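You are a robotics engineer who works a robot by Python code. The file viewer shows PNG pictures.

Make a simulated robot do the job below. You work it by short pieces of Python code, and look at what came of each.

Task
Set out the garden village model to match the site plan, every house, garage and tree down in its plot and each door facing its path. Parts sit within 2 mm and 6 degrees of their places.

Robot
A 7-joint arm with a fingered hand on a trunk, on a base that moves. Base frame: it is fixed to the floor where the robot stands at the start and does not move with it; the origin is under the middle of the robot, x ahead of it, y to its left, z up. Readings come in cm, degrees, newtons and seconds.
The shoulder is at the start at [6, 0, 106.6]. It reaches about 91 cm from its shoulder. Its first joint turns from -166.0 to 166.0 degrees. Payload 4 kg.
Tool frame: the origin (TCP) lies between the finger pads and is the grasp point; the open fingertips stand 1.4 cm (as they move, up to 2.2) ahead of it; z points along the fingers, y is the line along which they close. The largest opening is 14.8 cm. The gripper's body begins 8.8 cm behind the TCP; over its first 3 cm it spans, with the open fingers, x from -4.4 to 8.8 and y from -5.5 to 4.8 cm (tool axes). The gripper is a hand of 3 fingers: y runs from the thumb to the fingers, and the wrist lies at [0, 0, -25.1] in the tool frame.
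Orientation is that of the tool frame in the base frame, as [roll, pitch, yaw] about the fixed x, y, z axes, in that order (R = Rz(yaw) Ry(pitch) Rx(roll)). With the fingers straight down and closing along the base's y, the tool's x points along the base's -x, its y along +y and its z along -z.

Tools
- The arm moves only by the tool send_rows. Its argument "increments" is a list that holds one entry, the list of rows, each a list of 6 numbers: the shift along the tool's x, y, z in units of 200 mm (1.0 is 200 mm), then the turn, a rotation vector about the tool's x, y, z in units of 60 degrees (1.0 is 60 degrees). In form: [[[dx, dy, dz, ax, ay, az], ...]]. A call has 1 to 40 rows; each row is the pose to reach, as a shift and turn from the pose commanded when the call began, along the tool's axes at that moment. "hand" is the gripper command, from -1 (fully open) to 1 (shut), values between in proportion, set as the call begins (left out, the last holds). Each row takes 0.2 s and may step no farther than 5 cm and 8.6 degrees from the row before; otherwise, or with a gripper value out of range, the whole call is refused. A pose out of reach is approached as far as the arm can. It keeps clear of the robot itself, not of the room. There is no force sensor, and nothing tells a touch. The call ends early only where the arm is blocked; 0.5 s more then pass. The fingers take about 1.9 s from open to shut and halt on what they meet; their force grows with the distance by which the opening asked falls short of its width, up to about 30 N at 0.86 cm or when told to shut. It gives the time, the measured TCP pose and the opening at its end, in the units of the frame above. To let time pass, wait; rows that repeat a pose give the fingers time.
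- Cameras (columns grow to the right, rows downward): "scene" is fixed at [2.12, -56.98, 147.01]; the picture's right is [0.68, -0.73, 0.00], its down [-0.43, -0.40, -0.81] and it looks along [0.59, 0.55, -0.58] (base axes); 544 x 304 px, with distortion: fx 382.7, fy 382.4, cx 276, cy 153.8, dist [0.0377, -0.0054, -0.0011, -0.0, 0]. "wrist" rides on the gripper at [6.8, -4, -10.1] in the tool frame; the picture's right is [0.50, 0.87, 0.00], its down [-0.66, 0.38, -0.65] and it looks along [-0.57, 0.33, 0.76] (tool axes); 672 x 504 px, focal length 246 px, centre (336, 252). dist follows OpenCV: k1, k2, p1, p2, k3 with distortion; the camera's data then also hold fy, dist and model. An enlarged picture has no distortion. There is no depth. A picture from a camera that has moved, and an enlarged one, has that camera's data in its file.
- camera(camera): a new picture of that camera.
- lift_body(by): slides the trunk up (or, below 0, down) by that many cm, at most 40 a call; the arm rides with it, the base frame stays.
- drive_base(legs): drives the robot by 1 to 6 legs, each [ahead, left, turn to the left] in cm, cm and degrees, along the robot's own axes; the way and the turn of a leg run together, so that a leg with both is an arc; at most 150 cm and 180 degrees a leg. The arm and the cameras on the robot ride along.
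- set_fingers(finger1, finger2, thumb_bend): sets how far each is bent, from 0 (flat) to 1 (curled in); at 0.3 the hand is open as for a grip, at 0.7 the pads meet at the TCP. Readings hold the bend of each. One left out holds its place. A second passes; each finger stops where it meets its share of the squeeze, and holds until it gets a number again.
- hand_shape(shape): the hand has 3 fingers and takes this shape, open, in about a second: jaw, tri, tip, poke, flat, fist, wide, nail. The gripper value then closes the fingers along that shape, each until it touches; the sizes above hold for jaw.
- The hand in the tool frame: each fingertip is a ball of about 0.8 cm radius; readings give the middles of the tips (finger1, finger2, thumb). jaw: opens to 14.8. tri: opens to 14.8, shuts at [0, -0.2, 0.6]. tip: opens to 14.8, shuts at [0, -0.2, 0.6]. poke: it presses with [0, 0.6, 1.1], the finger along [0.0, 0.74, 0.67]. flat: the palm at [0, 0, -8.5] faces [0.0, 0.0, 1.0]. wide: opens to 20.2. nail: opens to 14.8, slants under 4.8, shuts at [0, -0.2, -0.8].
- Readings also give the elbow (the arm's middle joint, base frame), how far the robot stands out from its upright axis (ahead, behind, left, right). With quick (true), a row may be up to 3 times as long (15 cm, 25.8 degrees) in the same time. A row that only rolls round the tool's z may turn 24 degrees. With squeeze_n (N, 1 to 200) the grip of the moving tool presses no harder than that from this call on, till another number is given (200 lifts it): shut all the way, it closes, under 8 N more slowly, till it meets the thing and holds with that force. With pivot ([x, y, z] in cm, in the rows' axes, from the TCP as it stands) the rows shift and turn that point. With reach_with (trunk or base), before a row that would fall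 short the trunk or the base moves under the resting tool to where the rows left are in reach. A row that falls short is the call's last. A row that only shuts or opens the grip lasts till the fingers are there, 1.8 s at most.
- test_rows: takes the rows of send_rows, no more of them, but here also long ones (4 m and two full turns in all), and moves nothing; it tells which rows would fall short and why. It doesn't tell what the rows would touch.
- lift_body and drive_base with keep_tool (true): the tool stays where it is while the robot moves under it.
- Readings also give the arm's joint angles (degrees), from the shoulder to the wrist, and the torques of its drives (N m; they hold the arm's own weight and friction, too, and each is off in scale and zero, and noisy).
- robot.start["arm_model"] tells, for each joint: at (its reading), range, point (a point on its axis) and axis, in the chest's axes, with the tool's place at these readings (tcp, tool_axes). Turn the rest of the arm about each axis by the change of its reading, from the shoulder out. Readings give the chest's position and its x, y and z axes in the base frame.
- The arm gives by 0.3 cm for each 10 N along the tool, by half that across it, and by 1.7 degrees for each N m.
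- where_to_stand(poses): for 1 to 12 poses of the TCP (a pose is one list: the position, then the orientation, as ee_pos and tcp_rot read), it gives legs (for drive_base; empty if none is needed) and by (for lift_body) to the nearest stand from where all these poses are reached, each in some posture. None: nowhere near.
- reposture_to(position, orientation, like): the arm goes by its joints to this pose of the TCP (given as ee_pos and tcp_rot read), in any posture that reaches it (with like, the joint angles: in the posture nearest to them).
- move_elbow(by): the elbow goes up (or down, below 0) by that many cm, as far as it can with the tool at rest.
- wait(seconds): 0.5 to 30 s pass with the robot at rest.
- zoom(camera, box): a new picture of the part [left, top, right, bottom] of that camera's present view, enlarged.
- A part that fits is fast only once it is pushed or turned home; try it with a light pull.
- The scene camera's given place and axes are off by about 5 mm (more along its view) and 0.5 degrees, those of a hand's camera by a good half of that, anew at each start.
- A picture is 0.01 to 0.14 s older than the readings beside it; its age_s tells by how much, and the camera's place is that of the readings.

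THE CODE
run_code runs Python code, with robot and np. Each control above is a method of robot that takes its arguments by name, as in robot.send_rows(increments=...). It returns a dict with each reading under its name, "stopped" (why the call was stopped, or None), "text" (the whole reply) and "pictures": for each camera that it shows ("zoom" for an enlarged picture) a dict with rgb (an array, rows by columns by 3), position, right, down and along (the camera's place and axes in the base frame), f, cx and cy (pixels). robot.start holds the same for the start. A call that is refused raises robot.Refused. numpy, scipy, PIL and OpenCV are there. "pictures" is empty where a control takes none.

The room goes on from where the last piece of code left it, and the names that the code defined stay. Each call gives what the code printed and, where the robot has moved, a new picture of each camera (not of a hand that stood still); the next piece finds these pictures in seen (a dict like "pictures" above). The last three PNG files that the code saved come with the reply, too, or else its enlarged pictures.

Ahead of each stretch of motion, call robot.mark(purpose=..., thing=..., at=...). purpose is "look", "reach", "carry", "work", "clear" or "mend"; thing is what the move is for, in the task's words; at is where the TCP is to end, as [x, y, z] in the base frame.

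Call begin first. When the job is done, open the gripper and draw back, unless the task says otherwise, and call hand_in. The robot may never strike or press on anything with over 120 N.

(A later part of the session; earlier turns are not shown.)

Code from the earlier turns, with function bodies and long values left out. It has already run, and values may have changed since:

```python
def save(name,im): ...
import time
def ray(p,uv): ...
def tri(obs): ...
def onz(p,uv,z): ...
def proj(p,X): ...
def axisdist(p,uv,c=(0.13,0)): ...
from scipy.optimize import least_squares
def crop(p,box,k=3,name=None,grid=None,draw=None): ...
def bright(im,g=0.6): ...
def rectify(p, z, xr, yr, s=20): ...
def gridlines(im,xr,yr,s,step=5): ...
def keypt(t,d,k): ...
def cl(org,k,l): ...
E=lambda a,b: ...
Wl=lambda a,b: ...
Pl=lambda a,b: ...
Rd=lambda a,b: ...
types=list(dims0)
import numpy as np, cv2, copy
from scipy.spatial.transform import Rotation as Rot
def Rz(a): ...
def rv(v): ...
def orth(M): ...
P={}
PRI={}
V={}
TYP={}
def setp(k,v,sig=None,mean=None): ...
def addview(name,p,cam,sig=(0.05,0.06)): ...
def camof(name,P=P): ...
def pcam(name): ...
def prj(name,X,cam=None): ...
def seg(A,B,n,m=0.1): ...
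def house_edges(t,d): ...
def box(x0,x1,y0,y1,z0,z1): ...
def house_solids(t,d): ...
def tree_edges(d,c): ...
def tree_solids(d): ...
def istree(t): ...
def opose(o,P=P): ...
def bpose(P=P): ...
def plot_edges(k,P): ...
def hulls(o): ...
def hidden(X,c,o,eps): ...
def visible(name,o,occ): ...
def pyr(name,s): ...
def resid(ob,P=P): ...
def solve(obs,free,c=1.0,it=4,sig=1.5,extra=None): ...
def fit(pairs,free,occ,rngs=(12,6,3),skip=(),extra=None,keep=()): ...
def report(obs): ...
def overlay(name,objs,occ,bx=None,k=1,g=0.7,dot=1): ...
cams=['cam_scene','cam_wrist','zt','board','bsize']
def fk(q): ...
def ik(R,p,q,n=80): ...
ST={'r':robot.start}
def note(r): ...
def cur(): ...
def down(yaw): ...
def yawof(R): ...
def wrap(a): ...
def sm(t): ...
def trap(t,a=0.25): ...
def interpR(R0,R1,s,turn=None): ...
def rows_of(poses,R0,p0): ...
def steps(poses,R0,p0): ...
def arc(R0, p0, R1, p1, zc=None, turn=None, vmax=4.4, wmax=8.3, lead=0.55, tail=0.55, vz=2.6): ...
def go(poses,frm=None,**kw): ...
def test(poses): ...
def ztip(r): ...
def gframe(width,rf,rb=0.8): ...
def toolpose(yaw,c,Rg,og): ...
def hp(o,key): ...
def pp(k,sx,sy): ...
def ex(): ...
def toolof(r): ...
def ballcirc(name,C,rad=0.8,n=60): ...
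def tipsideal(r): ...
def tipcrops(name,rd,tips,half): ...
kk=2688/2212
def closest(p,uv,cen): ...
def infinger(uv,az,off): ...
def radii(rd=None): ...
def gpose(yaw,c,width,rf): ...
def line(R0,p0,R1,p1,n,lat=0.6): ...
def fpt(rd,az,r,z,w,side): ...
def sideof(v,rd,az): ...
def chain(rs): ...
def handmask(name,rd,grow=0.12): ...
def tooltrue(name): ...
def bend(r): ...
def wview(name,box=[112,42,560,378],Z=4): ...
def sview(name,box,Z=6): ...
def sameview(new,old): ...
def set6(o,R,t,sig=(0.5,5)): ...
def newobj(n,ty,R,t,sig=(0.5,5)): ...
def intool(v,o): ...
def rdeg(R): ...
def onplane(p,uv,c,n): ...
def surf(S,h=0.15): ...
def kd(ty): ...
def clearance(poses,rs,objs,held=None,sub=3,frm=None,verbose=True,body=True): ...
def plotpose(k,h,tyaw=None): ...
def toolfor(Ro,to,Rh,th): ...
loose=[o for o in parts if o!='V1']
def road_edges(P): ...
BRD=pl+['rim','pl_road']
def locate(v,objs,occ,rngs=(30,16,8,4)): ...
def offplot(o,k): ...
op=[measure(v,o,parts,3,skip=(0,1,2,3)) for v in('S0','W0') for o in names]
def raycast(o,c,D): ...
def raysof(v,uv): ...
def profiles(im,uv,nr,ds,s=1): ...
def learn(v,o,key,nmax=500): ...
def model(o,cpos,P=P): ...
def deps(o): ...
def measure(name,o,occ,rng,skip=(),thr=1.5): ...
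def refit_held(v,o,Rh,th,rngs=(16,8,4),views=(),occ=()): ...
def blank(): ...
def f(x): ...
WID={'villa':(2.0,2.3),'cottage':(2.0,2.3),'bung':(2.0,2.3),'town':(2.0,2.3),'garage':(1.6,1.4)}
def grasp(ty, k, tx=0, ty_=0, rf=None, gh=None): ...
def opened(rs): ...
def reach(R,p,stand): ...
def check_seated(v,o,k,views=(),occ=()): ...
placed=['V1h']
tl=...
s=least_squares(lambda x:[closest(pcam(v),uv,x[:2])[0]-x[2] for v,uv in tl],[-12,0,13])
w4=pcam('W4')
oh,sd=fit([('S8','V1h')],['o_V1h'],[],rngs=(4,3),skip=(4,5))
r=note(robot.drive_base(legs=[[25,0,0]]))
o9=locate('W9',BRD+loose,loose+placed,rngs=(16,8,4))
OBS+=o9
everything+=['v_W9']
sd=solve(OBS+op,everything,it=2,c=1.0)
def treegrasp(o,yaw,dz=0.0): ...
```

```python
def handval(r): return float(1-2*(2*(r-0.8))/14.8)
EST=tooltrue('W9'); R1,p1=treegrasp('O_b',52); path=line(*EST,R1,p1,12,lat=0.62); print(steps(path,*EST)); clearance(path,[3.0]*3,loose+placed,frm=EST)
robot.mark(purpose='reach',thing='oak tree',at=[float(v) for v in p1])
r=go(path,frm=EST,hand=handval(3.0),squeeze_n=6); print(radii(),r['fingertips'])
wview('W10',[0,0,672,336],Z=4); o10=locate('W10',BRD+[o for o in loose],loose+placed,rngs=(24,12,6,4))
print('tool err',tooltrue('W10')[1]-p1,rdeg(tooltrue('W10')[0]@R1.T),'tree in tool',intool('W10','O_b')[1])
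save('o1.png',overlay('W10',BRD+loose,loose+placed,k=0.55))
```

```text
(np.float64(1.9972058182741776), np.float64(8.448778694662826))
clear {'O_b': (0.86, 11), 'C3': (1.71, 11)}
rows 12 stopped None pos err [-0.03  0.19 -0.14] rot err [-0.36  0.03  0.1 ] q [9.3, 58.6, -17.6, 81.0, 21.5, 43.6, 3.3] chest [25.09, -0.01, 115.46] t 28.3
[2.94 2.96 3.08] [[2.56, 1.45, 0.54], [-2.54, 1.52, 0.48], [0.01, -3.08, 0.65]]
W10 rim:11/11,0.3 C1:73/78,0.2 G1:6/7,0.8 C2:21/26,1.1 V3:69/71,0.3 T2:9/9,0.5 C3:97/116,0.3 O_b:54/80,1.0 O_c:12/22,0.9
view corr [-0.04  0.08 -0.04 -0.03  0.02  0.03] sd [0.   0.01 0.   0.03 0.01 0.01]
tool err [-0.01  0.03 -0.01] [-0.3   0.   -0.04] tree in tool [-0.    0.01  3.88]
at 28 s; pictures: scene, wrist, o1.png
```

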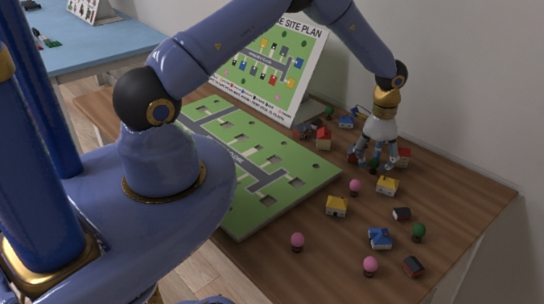

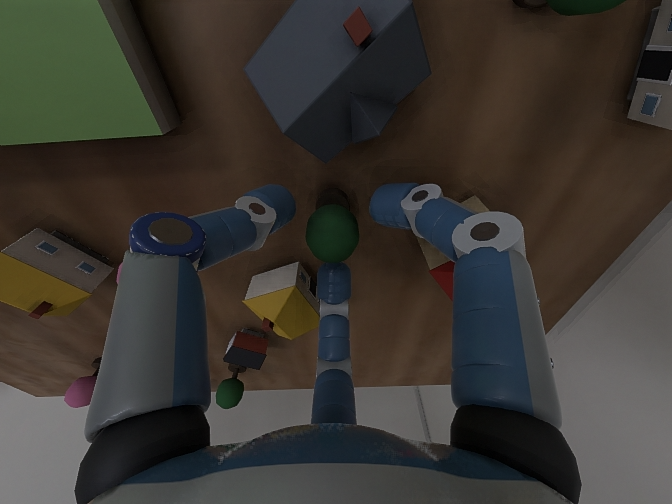

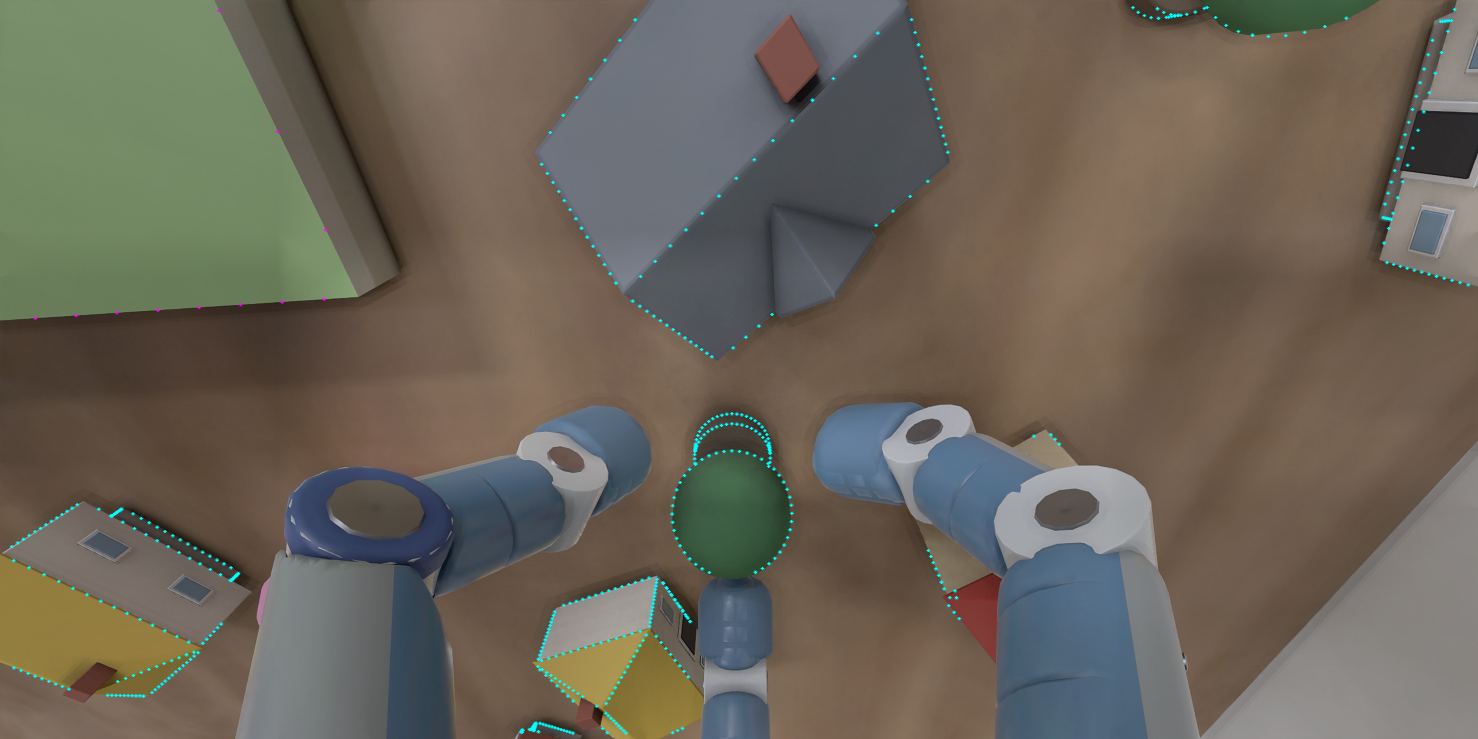

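```python
r=note(robot.send_rows(increments=[[[0,0,0,0,0,0]]],hand=1,squeeze_n=6)); print(r['clock'],r['finger_gap'],r['fingertips'],radii())
def sbox(X,h=22):
    c=proj(robot.start['pictures']['scene'],X); return [float(c[0]-45),float(c[1]-25),float(c[0]+45.6),float(c[1]+25.6)]
wview('W11',[280,170,392,254+18],Z=6); sameview('W11','W10'); handmask('W11',ST['r'],0.0)
sview('S11',sbox(opose('O_b')[1]+[0,0,2])); handmask('S11',ST['r'],0.0)
TYP['O_bh']='oak'; Rh,th=intool('W10','O_b'); Rh,th,oh=refit_held('W11','O_bh',Rh,th,views=('S11',)); print(P['o_O_bh'],P['o_O_b'])
save('o1.png',overlay('W11',['O_bh'],[],k=1.3,g=0.5)); save('o2.png',overlay('S11',['O_bh'],[],[150,50,400,260],k=4,g=0.5))
```

```text
29.6 2.3 [[1.71, 1.01, 0.5], [-1.78, 1.06, 0.62], [0.05, -1.84, 0.68]] [1.99 2.07 1.84]
W11 O_bh:32/65,1.0
S11 O_bh:48/74,0.7
in hand [ 0.   -0.05  3.79] [ 2.42 -1.37 51.94] sd [0.01 0.02 0.01 0.01 0.36 0.17]
[ 81.96 -19.48  80.25  -0.     1.22   2.21] [ 82.   -19.52  -0.  ]
at 30 s; pictures: scene, wrist, o1.png, o2.png
```

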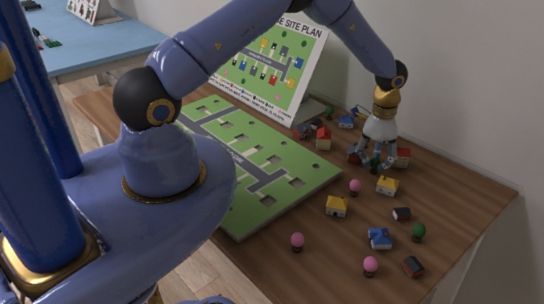

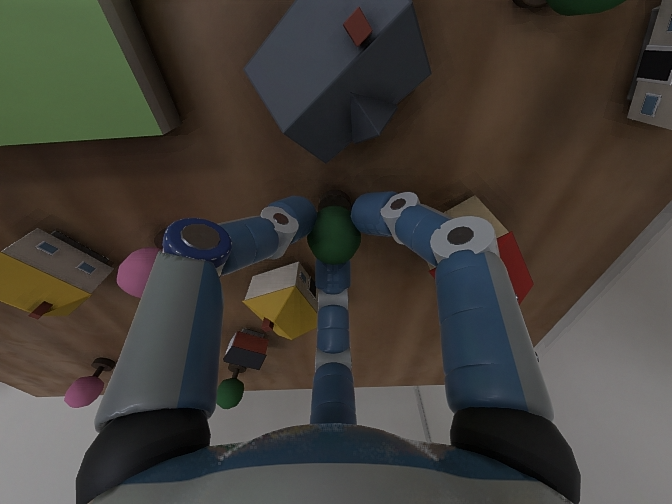

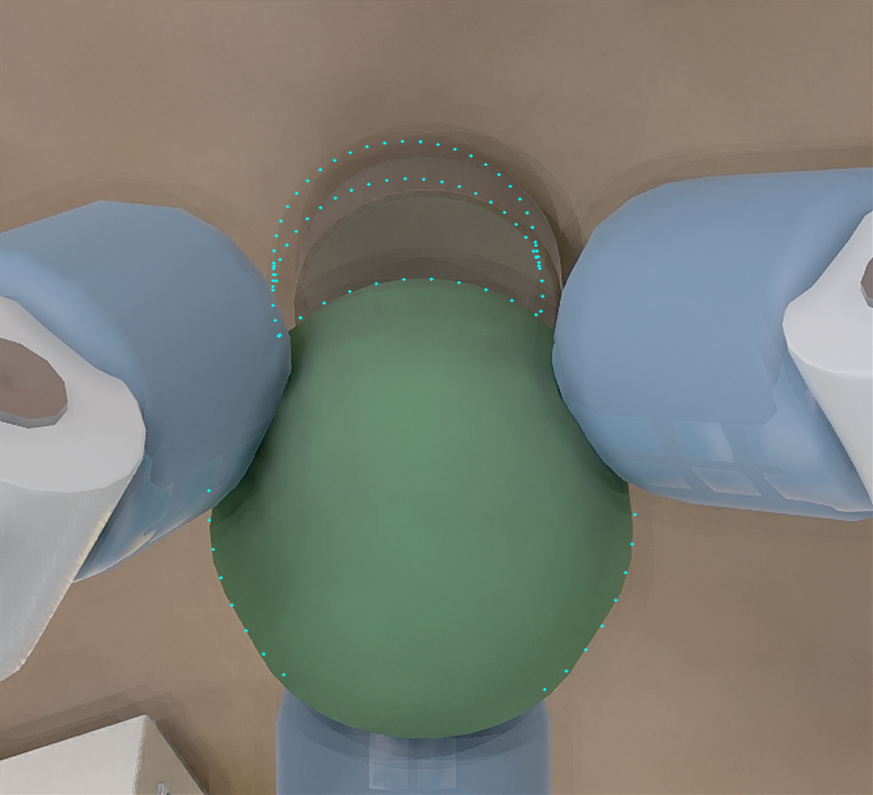

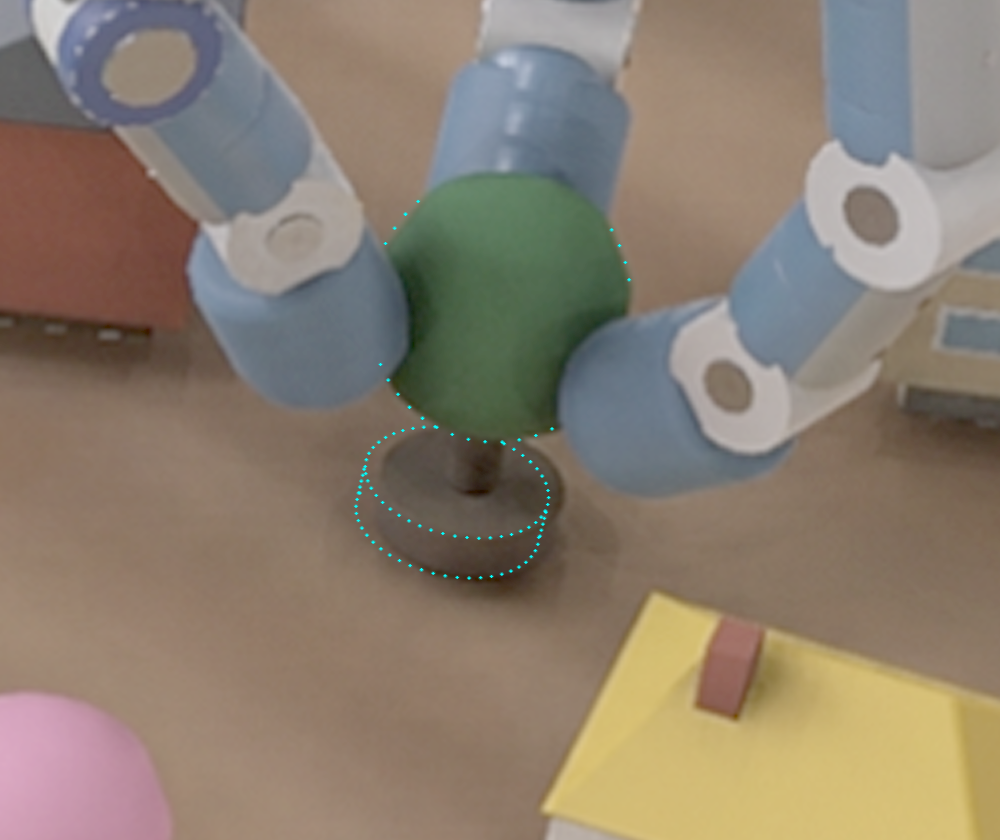

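```python
def refit_tree(v,o,Rh,th,views=(),first=True,occ=()):
    Rt,pt_=tooltrue(v); vs=[v]+list(views); occ=list(occ)
    if first:
        newobj(o,TYP[o],Rt@Rh,Rt@th+pt_,sig=(0.3,0.01))
        for rng in(20,10,5):
            ob=[measure(w,o,occ,rng if w==v else max(3,rng/4),skip=(2,3,4)) for w in vs]; solve(ob,['o_'+o],c=max(1.5,rng/3),sig=max(1.5,rng/3))
        newobj(o,TYP[o],*opose(o),sig=(0.3,4))
    else: newobj(o,TYP[o],Rt@Rh,Rt@th+pt_,sig=(0.3,4))
    for rng in(10,6,4,3):
        ob=[measure(w,o,occ,rng if w==v else max(2.5,rng/3),thr=0.7) for w in vs]; ob=[x for x in ob if x]
        for x in ob: x['w']=np.where(x['L']==0,0.3 if x['v']==v else 1,np.maximum(x['w'],0.7))
        sd=solve(ob,['o_'+o],c=max(1.2,rng/3),sig=max(1.5,rng/3))
    report(ob); Rh,th=intool(v,o); print('in hand',th,'axis',np.degrees(Rh[:2,2]),'sd',sd['o_'+o]); return Rh,th,ob
Rh,th=intool('W10','O_b'); Rh,th,oh=refit_tree('W11','O_bh',Rh,th,views=('S11',)); print(P['o_O_bh'])
save('o1.png',np.hstack([overlay('W11',['O_bh'],[],[100,60,580,600],k=1.5,g=0.5),overlay('S11',['O_bh'],[],[190,70,370,232],k=5,g=0.5)]))
def treeplace(k,h,yaw,Rh,th,level=True):
    # tool pose with about this yaw that stands the tree upright over hole k
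    R=down(yaw) if np.isscalar(yaw) else yaw
    if level:
        a=R@Rh[:,2]; w=np.cross(a,[0,0,1]); R=Rot.from_rotvec(w).as_matrix()@R
    return R,plotpose(k,h)[1]-R@th
loose.remove('O_b'); EST=tooltrue('W11')
for yaw in(40,52,65): print(yaw,clearance([treeplace('O3',-0.55,yaw,Rh,th)],[3.0]*3,loose+placed,sub=1,verbose=False))
R1,p1=treeplace('O3',0.45,52,Rh,th); path=arc(*EST,R1,p1,zc=EST[1][2]+6.0,lead=0.55,tail=0.35,vz=2.2); print(len(path),steps(path,*EST)); clearance(path,radii(),loose+placed,('oak',Rh,th),frm=EST)
```

```text
W11 O_bh:63/83,0.6
S11 O_bh:93/101,0.5
in hand [-0.01  0.18  3.8 ] axis [-0.21 -1.21] sd [0.   0.01 0.01 0.01 0.35 0.2 ]
[ 82.13 -19.63  80.25   0.    -0.87  -1.08]
40 {'board': (1.86, 0)}
52 {'board': (1.86, 0)}
65 {'board': (1.86, 0)}
10 (np.float64(4.285286905973415), np.float64(0.3755135196144979))
clear {'table*': (0.36, 0), 'board*': (0.45, 9)}
at 30 s; pictures: o1.png
```

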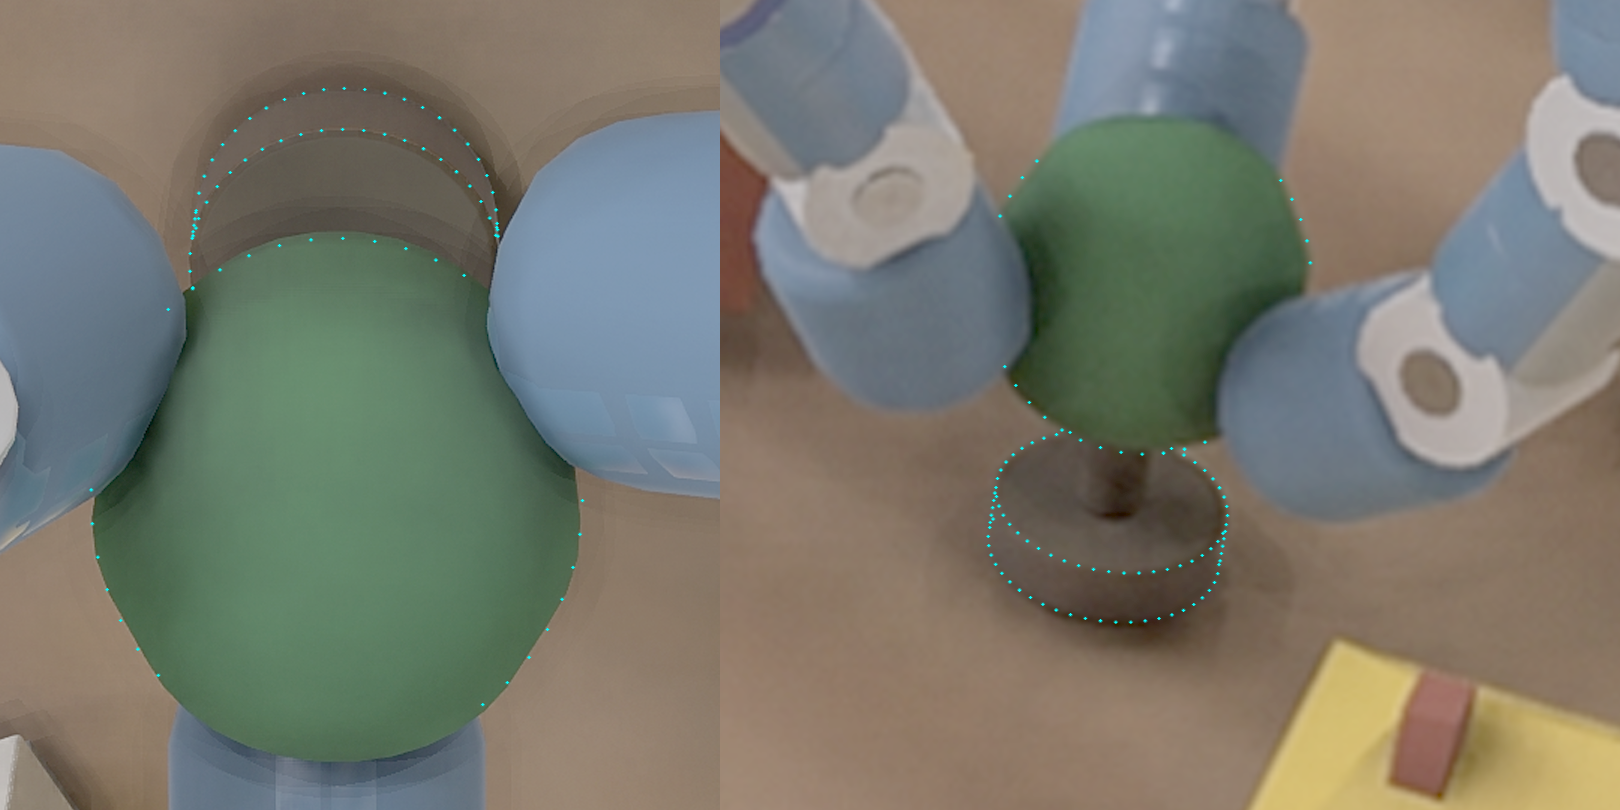

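```python
R1,p1=treeplace('O3',0.4,52,Rh,th); path=arc(*EST,R1,p1,zc=EST[1][2]+5.5,lead=0.55,tail=0.45,vz=2.0); clearance(path,radii(),loose+placed,('oak',Rh,th),frm=EST)
robot.mark(purpose='carry',thing='oak tree',at=[float(v) for v in p1])
r=go(path,frm=EST); print(radii())
N=[11]
def look(objs=None,scene=None,box=[0,0,672,336],occ=(),rngs=(24,12,6,4)):
    N[0]+=1; v='W%d'%N[0]; wview(v,box,Z=4); ob=locate(v,objs or BRD+loose,list(occ)+loose+placed,rngs=rngs); V[v]['obs']=ob; s=()
    if scene is not None: s=('S%d'%N[0],); sview(s[0],sbox(scene)); handmask(s[0],ST['r'],0.03)
    return v,s
def cropat(v,X,h,objs,size=700,g=0.55,occ=()):
    c=prj(v,X); return overlay(v,objs,list(occ),[c[0]-h,c[1]-h,c[0]+h,c[1]+h],k=size/(2*h),g=g)[:size-1,:size-1]
def show(v,s,o,extra=()):
    X=opose(o)[1]+[0,0,1.8]; hw=230 if istree(TYP[o]) else 330
    save('o1.png',np.hstack([cropat(v,X,hw,[o]+list(extra),occ=[o])]+[cropat(w,X,90,[o]+list(extra),occ=[o]) for w in s]))
Rt,pt_=R1,p1; newobj('O_bh','oak',R1@Rh,R1@th+p1)
v,s=look(scene=plotpose('O3',2)[1],occ=['O_bh']); print('tool err',tooltrue(v)[1]-p1,rdeg(tooltrue(v)[0]@R1.T))
Rh,th,oh=refit_tree(v,'O_bh',Rh,th,views=s); print('off',offplot('O_bh','O3')); show(v,s,'O_bh',BRD)
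```

```text
clear {'table*': (0.3, 0), 'board*': (0.4, 10)}
rows 11 stopped None pos err [0.02 0.01 0.04] rot err [ 0.23 -0.06 -0.1 ] q [-1.9, 41.3, -15.3, 114.3, 22.7, 28.6, 7.7] chest [25.04, -0.08, 115.41] t 32.2
[1.99 2.07 1.84]
W12 pl_VfarR:14/16,1.0 pl_Bend:6/12,0.5 pl_Cend:33/40,0.1 pl_O3:10/10,0.5 rim:30/30,0.3 pl_road:59/72,0.4 C1:62/68,0.5 T1:106/122,0.5 C2:6/6,0.4 V3:48/48,0.3 T2:35/35,0.3 C3:16/16,0.2 K_c:11/15,0.7 O_c:63/80,0.5
view corr [-0.02  0.   -0.02 -0.05  0.   -0.  ] sd [0.   0.   0.   0.02 0.01 0.01]
tool err [-0.06 -0.03  0.1 ] [ 0.33 -0.06 -0.02]
W12 O_bh:76/87,0.6
S12 O_bh:96/99,0.4
in hand [0.02 0.2  3.79] axis [ 0.16 -1.67] sd [0.01 0.01 0.01 0.01 0.35 0.27]
off (array([-0.03, -0.  ,  0.5 ]), array([-0.24, -0.21,  4.77]))
at 32 s; pictures: scene, wrist, o1.png
```

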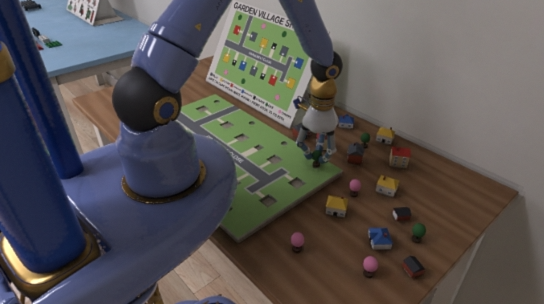

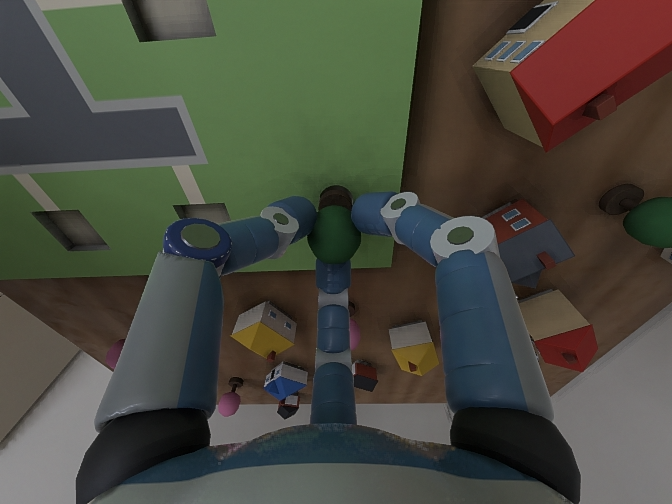

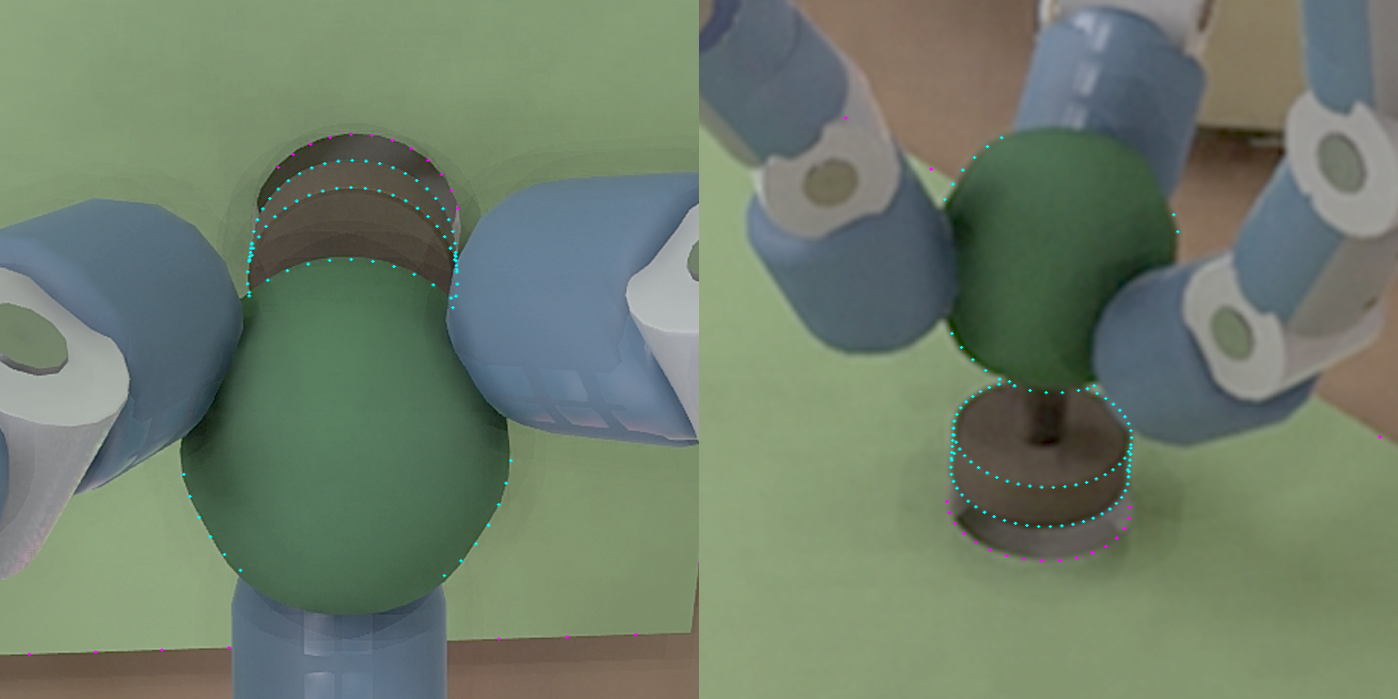

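```python
def insert(v,o,k,depth=-0.55,level=False,bias=(0,0),n=4):
    # from the hover seen in view v, take out the offset first and sink the part into its plot
    EST=tooltrue(v); Rh,th=intool(v,o); Rp,tp=plotpose(k,depth); R1=EST[0]
    if level:
        R1=toolfor(Rp,tp,Rh,th)[0] if not istree(TYP[o]) else Rot.from_rotvec(np.cross(EST[0]@Rh[:,2],[0,0,1])).as_matrix()@EST[0]
    p1=tp-R1@th+np.r_[bias,0]; h=opose(o)[1][2]-plotpose(k,0)[1][2]; H=h-depth
    fr=[min(0.2,0.25*h/H),min(0.45,0.75*h/H),0.78,1.0] if n==4 else np.linspace(0,1,n+1)[1:]
    path=[(R1,np.r_[p1[:2],p1[2]+H*(1-f)]) for f in fr]
    r=go(path,frm=EST); return R1,p1
R1,p1=insert(v,'O_bh','O3'); newobj('O_bh','oak',R1@Rh,R1@th+p1)
v,s=look(scene=plotpose('O3',2)[1],occ=['O_bh']); print('tool err',tooltrue(v)[1]-p1,rdeg(tooltrue(v)[0]@R1.T))
Rh,th,oh=refit_tree(v,'O_bh',Rh,th,views=s); print('off',offplot('O_bh','O3')); show(v,s,'O_bh',BRD)
```

```text
rows 4 stopped None pos err [ 0.15 -0.04 -0.01] rot err [-0.02 -0.06  0.02] q [-1.2, 42.8, -14.4, 113.9, 23.3, 27.3, 7.1] chest [25.03, -0.08, 115.41] t 33.5
W13 pl_VfarR:14/15,1.2 pl_Bend:2/9,0.4 pl_Cend:33/40,0.1 rim:30/30,0.3 pl_road:53/60,0.3 C1:40/40,0.1 T1:96/114,0.5 V3:47/47,0.3 T2:20/20,0.3 C3:4/4,0.1 O_c:53/74,0.4
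view corr [-0.09 -0.01 -0.09 -0.02 -0.02  0.01] sd [0.   0.   0.   0.02 0.01 0.01]
tool err [-0.01 -0.06  0.  ] [ 0.02 -0.04  0.06]
W13 O_bh:32/53,1.2
S13 O_bh:56/60,0.4
in hand [0.13 0.12 3.85] axis [-1.31 -0.03] sd [0.01 0.01 0.01 0.01 0.55 0.44]
off (array([-0.01,  0.07, -0.6 ]), array([1.93, 0.23, 4.83]))
at 33 s; pictures: scene, wrist, o1.png
```

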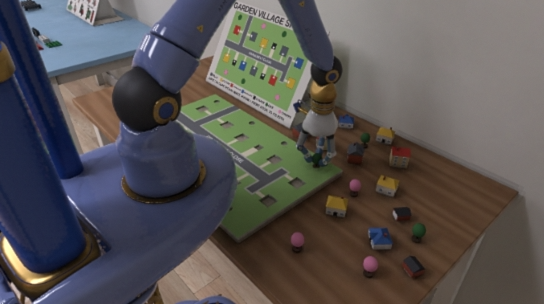

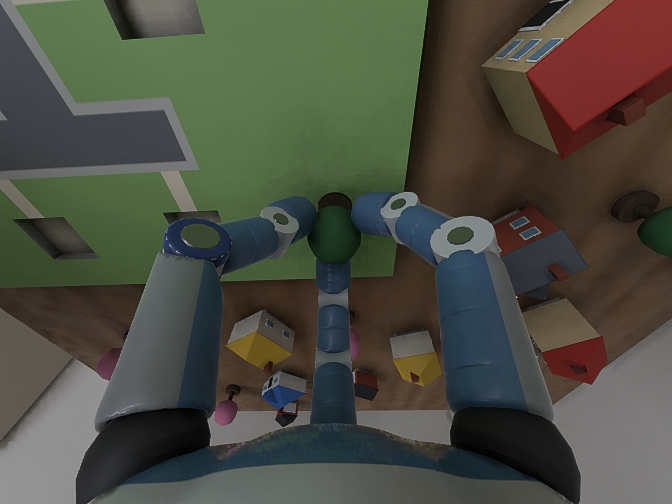

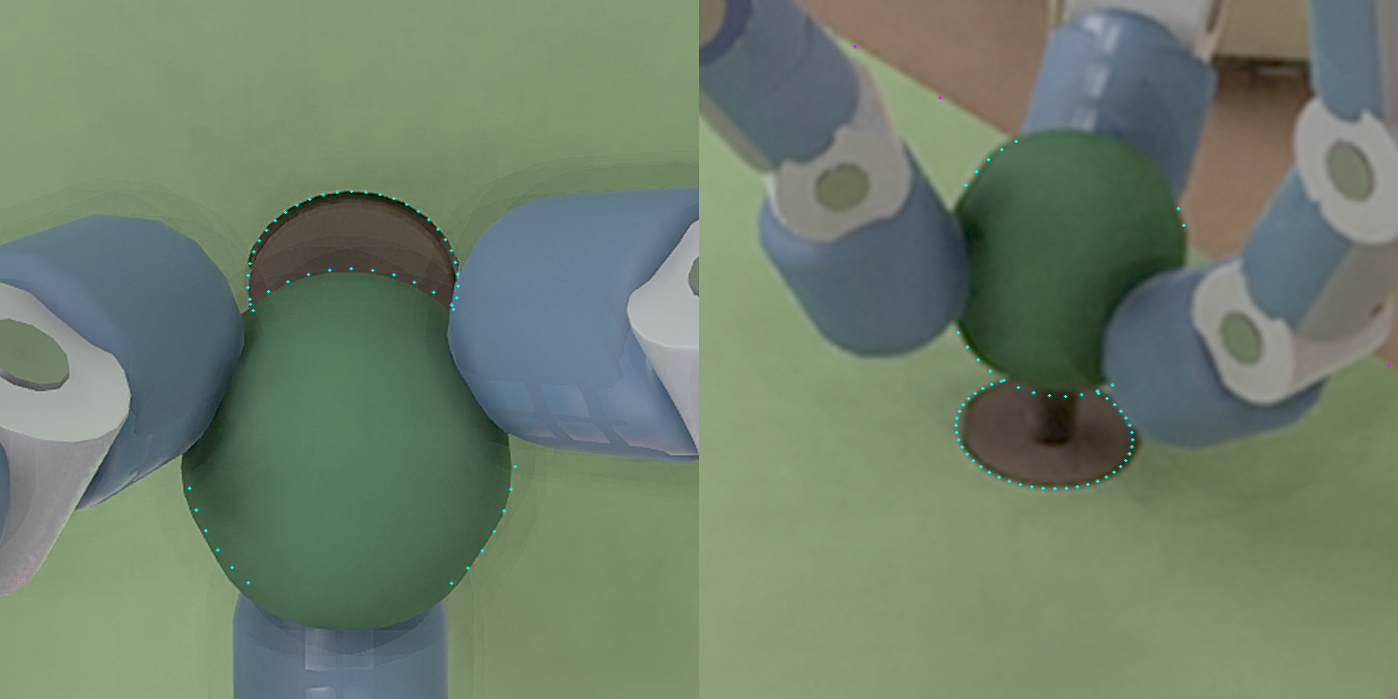

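```python
lib7=r'''
def turnfor(R0,R1,p0,p1):
    # the turn that keeps the last joint within its range
    j7=ST['r']['joint angles'][6]; sh=np.array(ST['r']['chest position'][:2])+[6,0]
    az=lambda p:np.degrees(np.arctan2(p[1]-sh[1],p[0]-sh[0])); d=wrap(yawof(R1)-yawof(R0))
    for t in sorted([d,d-360,d+360],key=abs):
        j=j7-t+az(p1)-az(p0)
        if abs(j)<168: return t,j
    return d,j7-d+az(p1)-az(p0)
def plan(EST,R1,p1,rs,objs,held=None,margin=1.2,zs=None,rs1=None):
    turn,j7=turnfor(EST[0],R1,EST[1],p1); z0=max(EST[1][2],p1[2])
    e0=clearance([EST],rs,objs,held,sub=1,verbose=False); e1=clearance([(R1,p1)],rs if rs1 is None else rs1,objs,held,sub=1,verbose=False); cands=[]
    for dz in (zs or (3,4.5,6,7.5,9,11)):
        for lead,tail in((0.45,0.35),(0.6,0.35),(0.45,0.6),(0.6,0.6),(0.8,0.6),(0.6,0.8),(0.8,0.8),(1.0,1.0)):
            pa=arc(*EST,R1,p1,zc=z0+dz,turn=turn,lead=lead,tail=tail,vz=2.2); cands.append((len(pa)+0.25*dz+lead+tail,dz,lead,tail,pa))
    best=None
    for _,dz,lead,tail,pa in sorted(cands,key=lambda c:c[0]):
        if len(pa)>40: continue
        c=clearance(pa,rs,objs,held,frm=EST,sub=2,verbose=False)
        # also with the corners cut, as the lagging arm will cut them
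        q=[EST]+pa+[pa[-1]]; cut=[(q[i][0],(q[i-1][1]+2*q[i][1]+q[i+1][1])/4) for i in range(1,len(q)-1)]
        worst=min([v[0]-min(margin,e0.get(k,(9,))[0]-0.04,e1.get(k,(9,))[0]-0.04) for k,v in c.items()]+[9])
        if worst>=0:
            c2=clearance(cut,rs,objs,held,frm=EST,sub=2,verbose=False)
            worst=min([v[0]-min(margin*0.8,e0.get(k,(9,))[0]-0.1,e1.get(k,(9,))[0]-0.1) for k,v in c2.items()]+[9])
        if best is None or worst>best[0]: best=(worst,dz,lead,tail,pa,c)
        if worst>=0: break
    worst,dz,lead,tail,pa,c=best
    print('plan: worst %.2f dz %s lead %s tail %s rows %d turn %.0f j7~%.0f'%(worst,dz,lead,tail,len(pa),turn,j7),np.round(steps(pa,*EST),1),c,'reach %.1f'%reach(R1,p1,np.array(ST['r']['chest position'])+[6,0,0]))
    return pa
def fingers(rs):
    r=note(robot.set_fingers(finger1=bend(rs[0]),finger2=bend(rs[1]),thumb_bend=bend(rs[2]))); print('fingers',radii(),np.array(r['fingertips'])[:,2],'t',r['clock']); return r
def fl(p): return [round(float(x),1) for x in p]
'''
open('lib7.py','w').write(lib7); exec(lib7)
Rg,tg_,rs=grasp('town',270); print(rs,opened(rs))
robot.mark(purpose='clear',thing='oak tree',at=fl(p1))
fingers([2.85,2.85,5.1])
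newobj('O_bh','oak',*plotpose('O3',-0.55)); placed.append('O_bh')
v,s=look(scene=plotpose('O3',2)[1]); show(v,s,'O_bh'); EST=tooltrue(v)
R1,p1=toolfor(*opose('T1'),Rg,tg_); path=plan(EST,R1,p1,radii(),loose+placed)
```

```text
[1.7  1.7  4.45] [2.65 2.65 5.05]
fingers [2.8  2.77 3.21] [0.54 0.49 0.7 ] t 34.7
W14 pl_VfarR:14/15,1.0 pl_Cend:32/40,0.2 rim:27/27,0.3 pl_road:52/57,0.3 C1:49/49,0.1 T1:95/114,0.5 V3:37/37,0.2 T2:15/15,0.4 C3:7/7,0.1 K_c:9/11,0.2 O_c:55/74,0.4
view corr [-0.08 -0.01 -0.09 -0.01 -0.02  0.  ] sd [0.   0.   0.   0.02 0.01 0.01]
plan: worst 0.05 dz 3 lead 0.45 tail 0.6 rows 9 turn -15 j7~29 [3.9 4.7] {'T1': (-0.95, 8), 'O_bh': (0.62, 0)} reach 52.8
at 35 s; pictures: scene, wrist, o1.png
```

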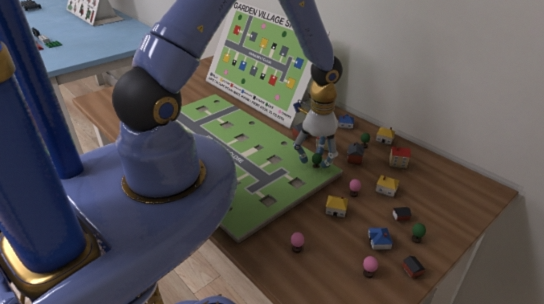

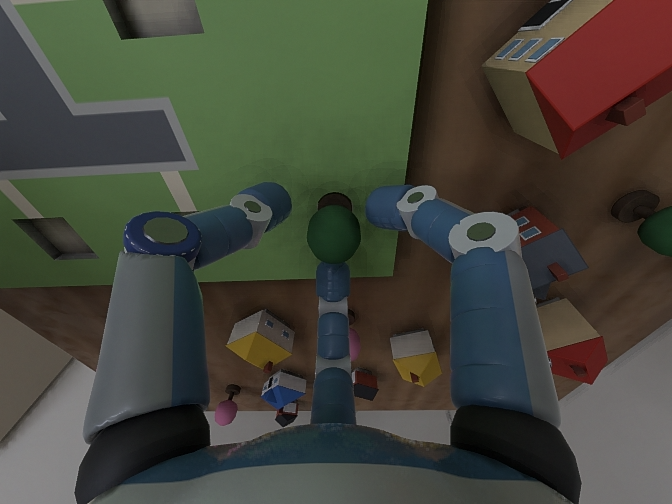

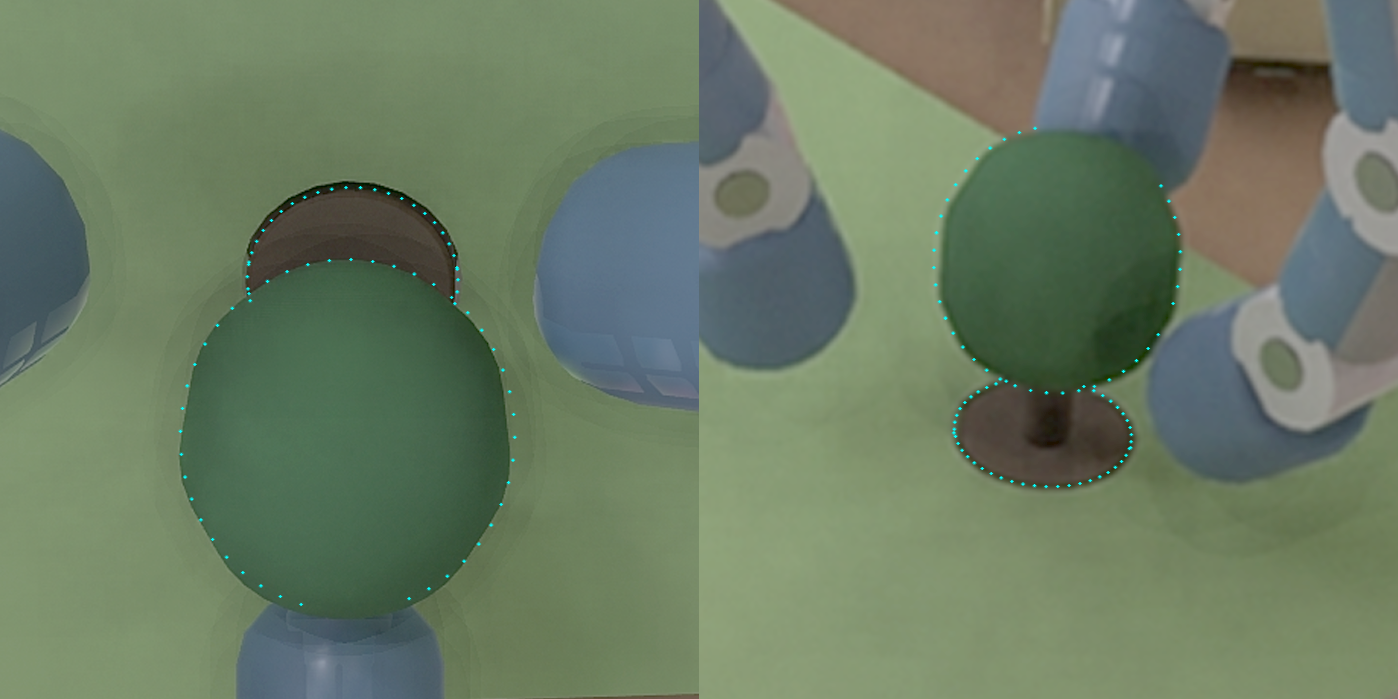

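```python
ph=p1+[0,0,5.3]; path=plan(EST,R1,ph,radii(),loose+placed,zs=(0.5,1.5,3))
robot.mark(purpose='reach',thing='townhouse',at=fl(p1))
r=go(path,frm=EST,squeeze_n=8); print(radii())
if radii()[2]<4.9: r=note(robot.set_fingers(thumb_bend=bend(5.1))); print(radii(),r['clock'])
v,s=look(); print('tool err',tooltrue(v)[1]-ph,rdeg(tooltrue(v)[0]@R1.T)); save('o1.png',overlay(v,BRD+loose+placed,loose+placed,k=0.5))
```

```text
plan: worst 0.20 dz 0.5 lead 0.45 tail 0.35 rows 9 turn -15 j7~29 [3.6 4.4] {'O_bh': (0.63, 0)} reach 52.4
rows 9 stopped None pos err [-0.03  0.06 -0.13] rot err [-0.1   0.3   0.32] q [-12.4, 51.0, -23.5, 87.7, 24.8, 46.9, 32.0] chest [25.03, -0.07, 115.41] t 36.8
[2.8  2.77 5.25]
W15 pl_Gfar:3/3,0.3 pl_VfarR:19/28,0.2 pl_Bend:7/7,0.1 pl_O2:23/32,0.5 pl_K3:16/16,0.3 rim:30/30,0.1 pl_road:37/40,0.2 C1:15/15,0.1 V2:25/70,2.5 G3:2/4,1.6 T1:108/157,0.8 B2:70/130,1.1 C2:104/129,0.4 V3:129/148,0.3 T2:7/7,0.1 C3:21/25,0.2 K_c:53/64,0.3
view corr [-0.14  0.05  0.   -0.01 -0.02 -0.04] sd [0.   0.01 0.   0.02 0.01 0.01]
tool err [-0.04  0.09 -0.  ] [-0.15  0.34  0.27]
at 37 s; pictures: scene, wrist, o1.png
```

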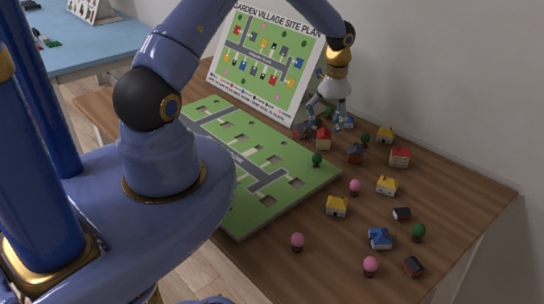

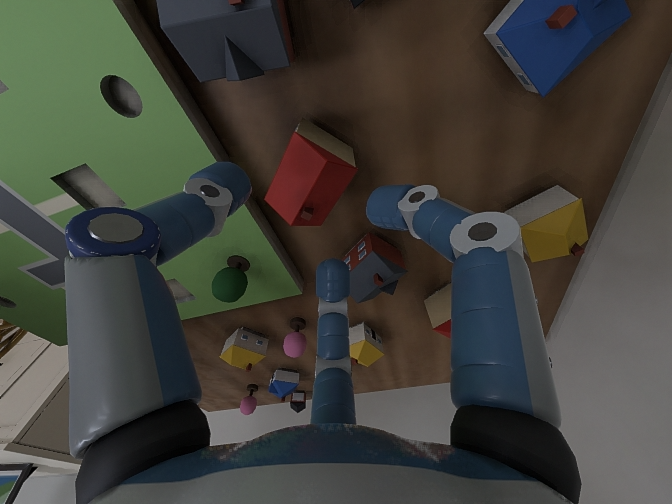

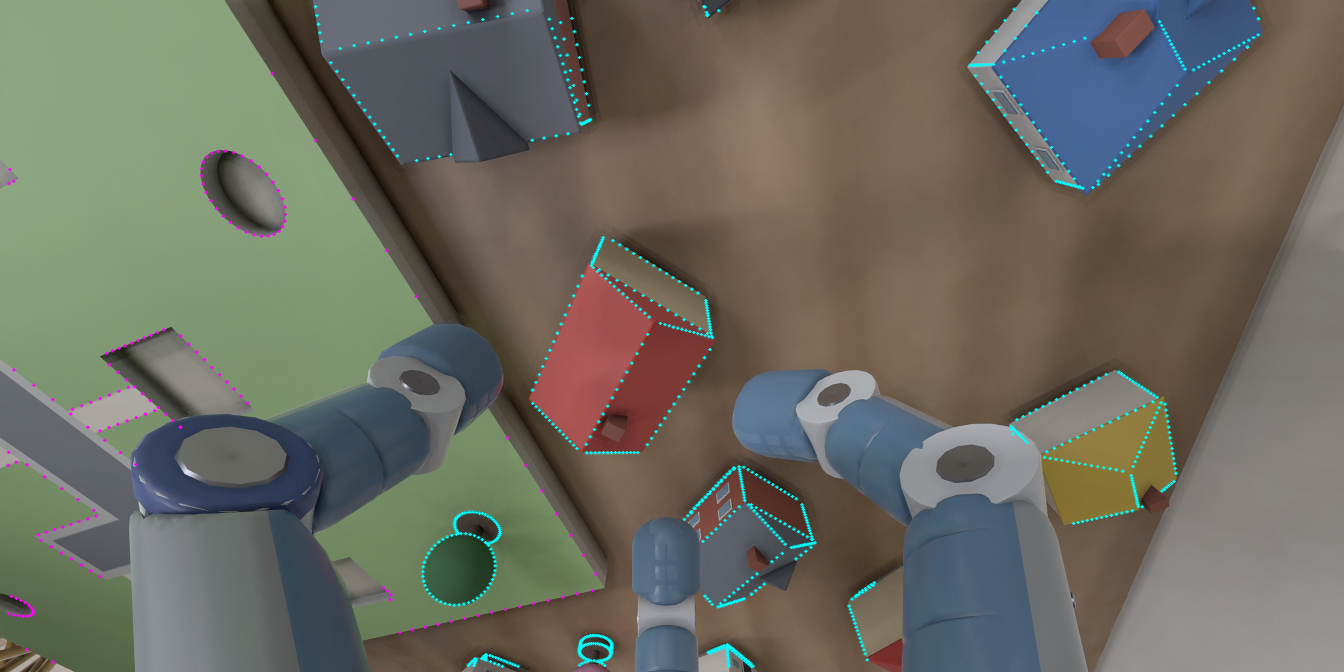

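```python
def refine(views,objs=None,glob=True,rngs=(8,4,3)):
    global OBS
    for w in views:
        if 'v_'+w not in everything: everything.append('v_'+w)
        PRI['v_'+w]=(np.zeros(6),np.array([.1]*3+[.12]*3))
    OBS=[o for o in OBS if o['v'] not in views]
    pairs=[(w,o['o']) for w in views for o in V[w]['obs']]
    ob,sd=fit(pairs,everything,loose+placed,rngs=rngs,skip=(4,5),keep=OBS+op); OBS+=ob; return ob,sd
V['W10']['obs']=[o for o in o10 if o['o']!='O_b']
t=time.time(); ob,sd=refine(['W10','W12',v]); report(ob); [print(k,P[k],sd[k]) for k in cams+['hs']+['d_'+t for t in types]]; print(time.time()-t)
EST=tooltrue(v); R1,p1=toolfor(*opose('T1'),Rg,tg_); path=line(*EST,R1,p1,5,lat=0.4); clearance(path,radii(),loose+placed,frm=EST)
r=go(path,frm=EST)
v,s=look(); print('tool err',tooltrue(v)[1]-p1,rdeg(tooltrue(v)[0]@R1.T),'part off',intool(v,'T1')[1]-tg_); show(v,s,'T1')
```

```text
W10 rim:11/11,0.1 C1:84/90,0.3 G1:6/7,0.6 C2:23/26,0.3 V3:70/71,0.2 T2:15/17,0.1 C3:115/119,0.2 O_c:15/23,0.5
W12 pl_VfarR:14/16,0.1 pl_Bend:7/13,0.4 pl_Cend:33/40,0.1 rim:31/31,0.1 pl_road:68/72,0.3 C1:64/70,0.5 T1:116/122,0.2 C2:6/6,0.2 V3:50/50,0.2 T2:36/36,0.1 C3:25/25,0.1 K_c:18/20,0.4 O_c:64/80,0.3
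W15 pl_Gfar:3/3,0.2 pl_VfarR:19/30,0.1 pl_Bend:4/4,0.1 pl_O2:32/32,0.3 pl_K3:16/16,0.2 rim:29/29,0.1 pl_road:41/45,0.1 C1:15/15,0.1 V2:54/70,0.3 G3:4/4,0.6 T1:148/157,0.3 B2:121/130,0.2 C2:109/127,0.5 V3:141/145,0.2 T2:22/22,0.1 C3:20/24,0.1 K_c:55/64,0.2
cam_scene [-0.06 -0.74  0.71 -0.49  0.14 -0.07] [0.11 0.25 0.18 0.01 0.07 0.05]
cam_wrist [ 0.14 -0.07  0.37  0.22  0.19  0.29] [0.05 0.2  0.23 0.05 0.07 0.08]
zt [80.18] [0.3]
board [59.7  17.4  81.94 -4.79] [0.07 0.05 0.3  0.09]
bsize [18.   29.99] [0.01 0.01]
hs [1.75 1.14 1.09] [0.   0.01 0.  ]
d_villa [1.99 2.29 3.39 4.9  2.4  0.11 1.71 0.6 ] [0.   0.   0.01 0.01 0.   0.   0.01 0.01]
d_cottage [1.99 2.3  3.   4.5  1.15 0.1  1.66 0.61] [0.   0.   0.01 0.01 0.01 0.   0.01 0.01]
d_bung [1.99 2.3  2.29 3.79 0.8  0.1  1.67 0.6 ] [0.   0.   0.01 0.01 0.01 0.   0.01 0.01]
d_town [1.99 2.29 4.39 5.9  2.41 0.11 1.66 0.61] [0.   0.   0.01 0.01 0.   0.   0.01 0.01]
d_garage [1.59 1.38 2.19 3.11 1.67 0.11 1.1  0.58] [0.   0.   0.01 0.01 0.01 0.   0.01 0.01]
19.42419981956482
clear {'T1': (0.21, 3)}
rows 5 stopped None pos err [-0.09 -0.   -0.32] rot err [ 0.14 -0.02 -0.13] q [-10.4, 56.8, -20.8, 87.1, 27.1, 41.1, 30.7] chest [25.03, -0.08, 115.41] t 38.2
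W16 pl_VfarR:14/16,0.2 pl_O2:31/32,0.5 rim:11/11,0.1 pl_road:9/9,0.3 V2:27/61,1.5 T1:133/140,0.3 B2:68/77,0.2 C2:156/175,0.5 V3:102/107,0.1
view corr [-0.08  0.02  0.02  0.01  0.05 -0.15] sd [0.   0.   0.   0.01 0.01 0.01]
tool err [-0.09 -0.02 -0.16] [ 0.15 -0.01 -0.07] part off [ 0.08  0.05 -0.16]
at 38 s; pictures: scene, wrist, o1.png
```

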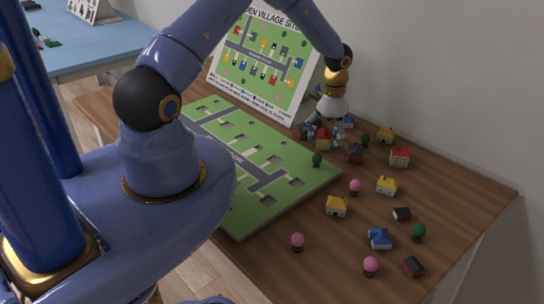

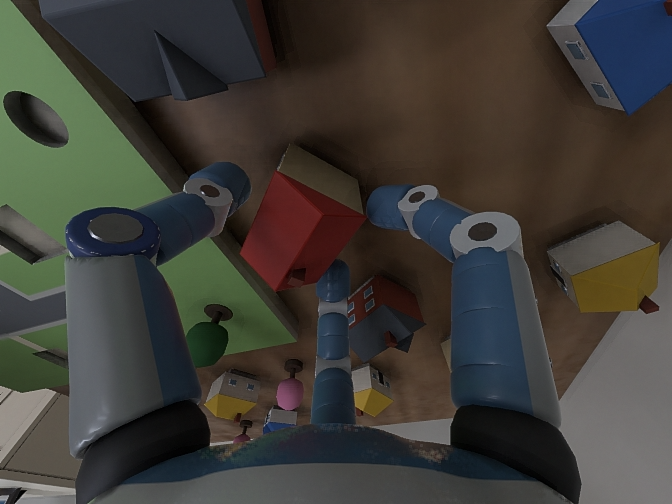

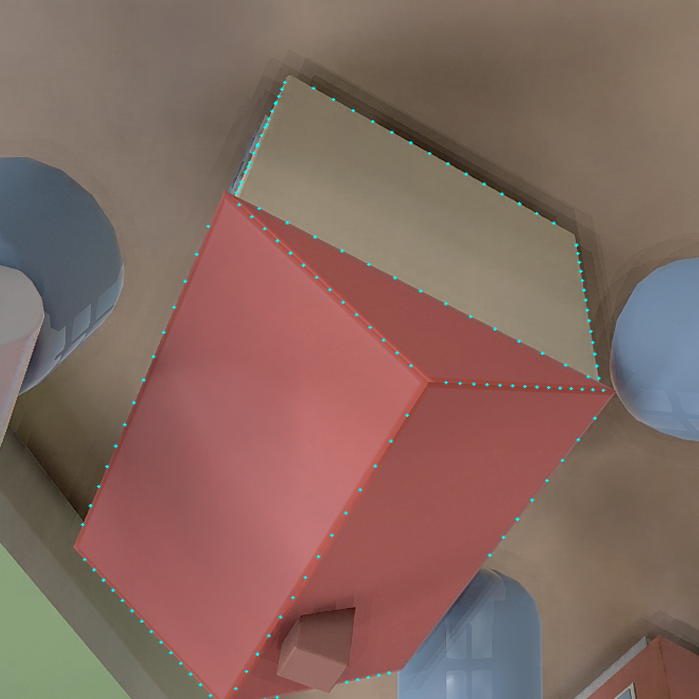

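```python
def grip_house(v,o,rs):
    h=o+'h'; TYP[h]=TYP[o]
    ob,sd=fit([(v,o)],['o_'+o],loose+placed,rngs=(4,3),skip=(4,5)); print('learned',learn(v,o,h)); Rh,th=intool(v,o)
    fingers([0.9,0.9,rs[2]-0.1]); N[0]+=1; w='W%d'%N[0]; wview(w,[168,100,420,320],Z=4); sameview(w,v); handmask(w,ST['r'],0.0)
    hw=WID[TYP[o]][0 if abs(Rh[1,0])>0.7 else 1]; th=th.copy(); th[1]=-radii()[2]+0.58+hw
    Rh,th,oh=refit_held(w,h,Rh,th,rngs=(20,12,6,4)); loose.remove(o); show(w,(),h); return w,Rh,th
w,Rh,th=grip_house(v,'T1',rs)
EST=tooltrue(w); R1,p1=toolfor(*plotpose('Tfar',0.4),Rh,th); path=plan(EST,R1,p1,radii(),loose+placed,('town',Rh,th)); print(p1,yawof(R1)); print(test(path))
```

```text
learned 500
fingers [2.05 2.12 4.41] [0.85 0.91 0.65] t 39.5
W17 T1h:122/126,0.2 T1h~:461/500,0.1
in hand [ 0.07 -1.68  3.61] [  0.04  -0.14 -90.29] sd [0.01 0.01 0.01 0.04 0.05 0.05]
plan: worst 0.38 dz 4.5 lead 0.45 tail 0.35 rows 23 turn 138 j7~-57 [2.8 8.2] {'table*': (0.39, 0), 'board*': (0.4, 22), 'V2*': (1.79, 6)} reach 58.0
[70.38 42.26 85.95] 174.92573882124796
every row is in reach
fingertips at the last pose, as now bent (base frame): [[69.0, 43.5, 85.1], [72.6, 43.2, 85.1], [70.3, 37.9, 85.4]]
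at 39 s; pictures: scene, wrist, o1.png
```

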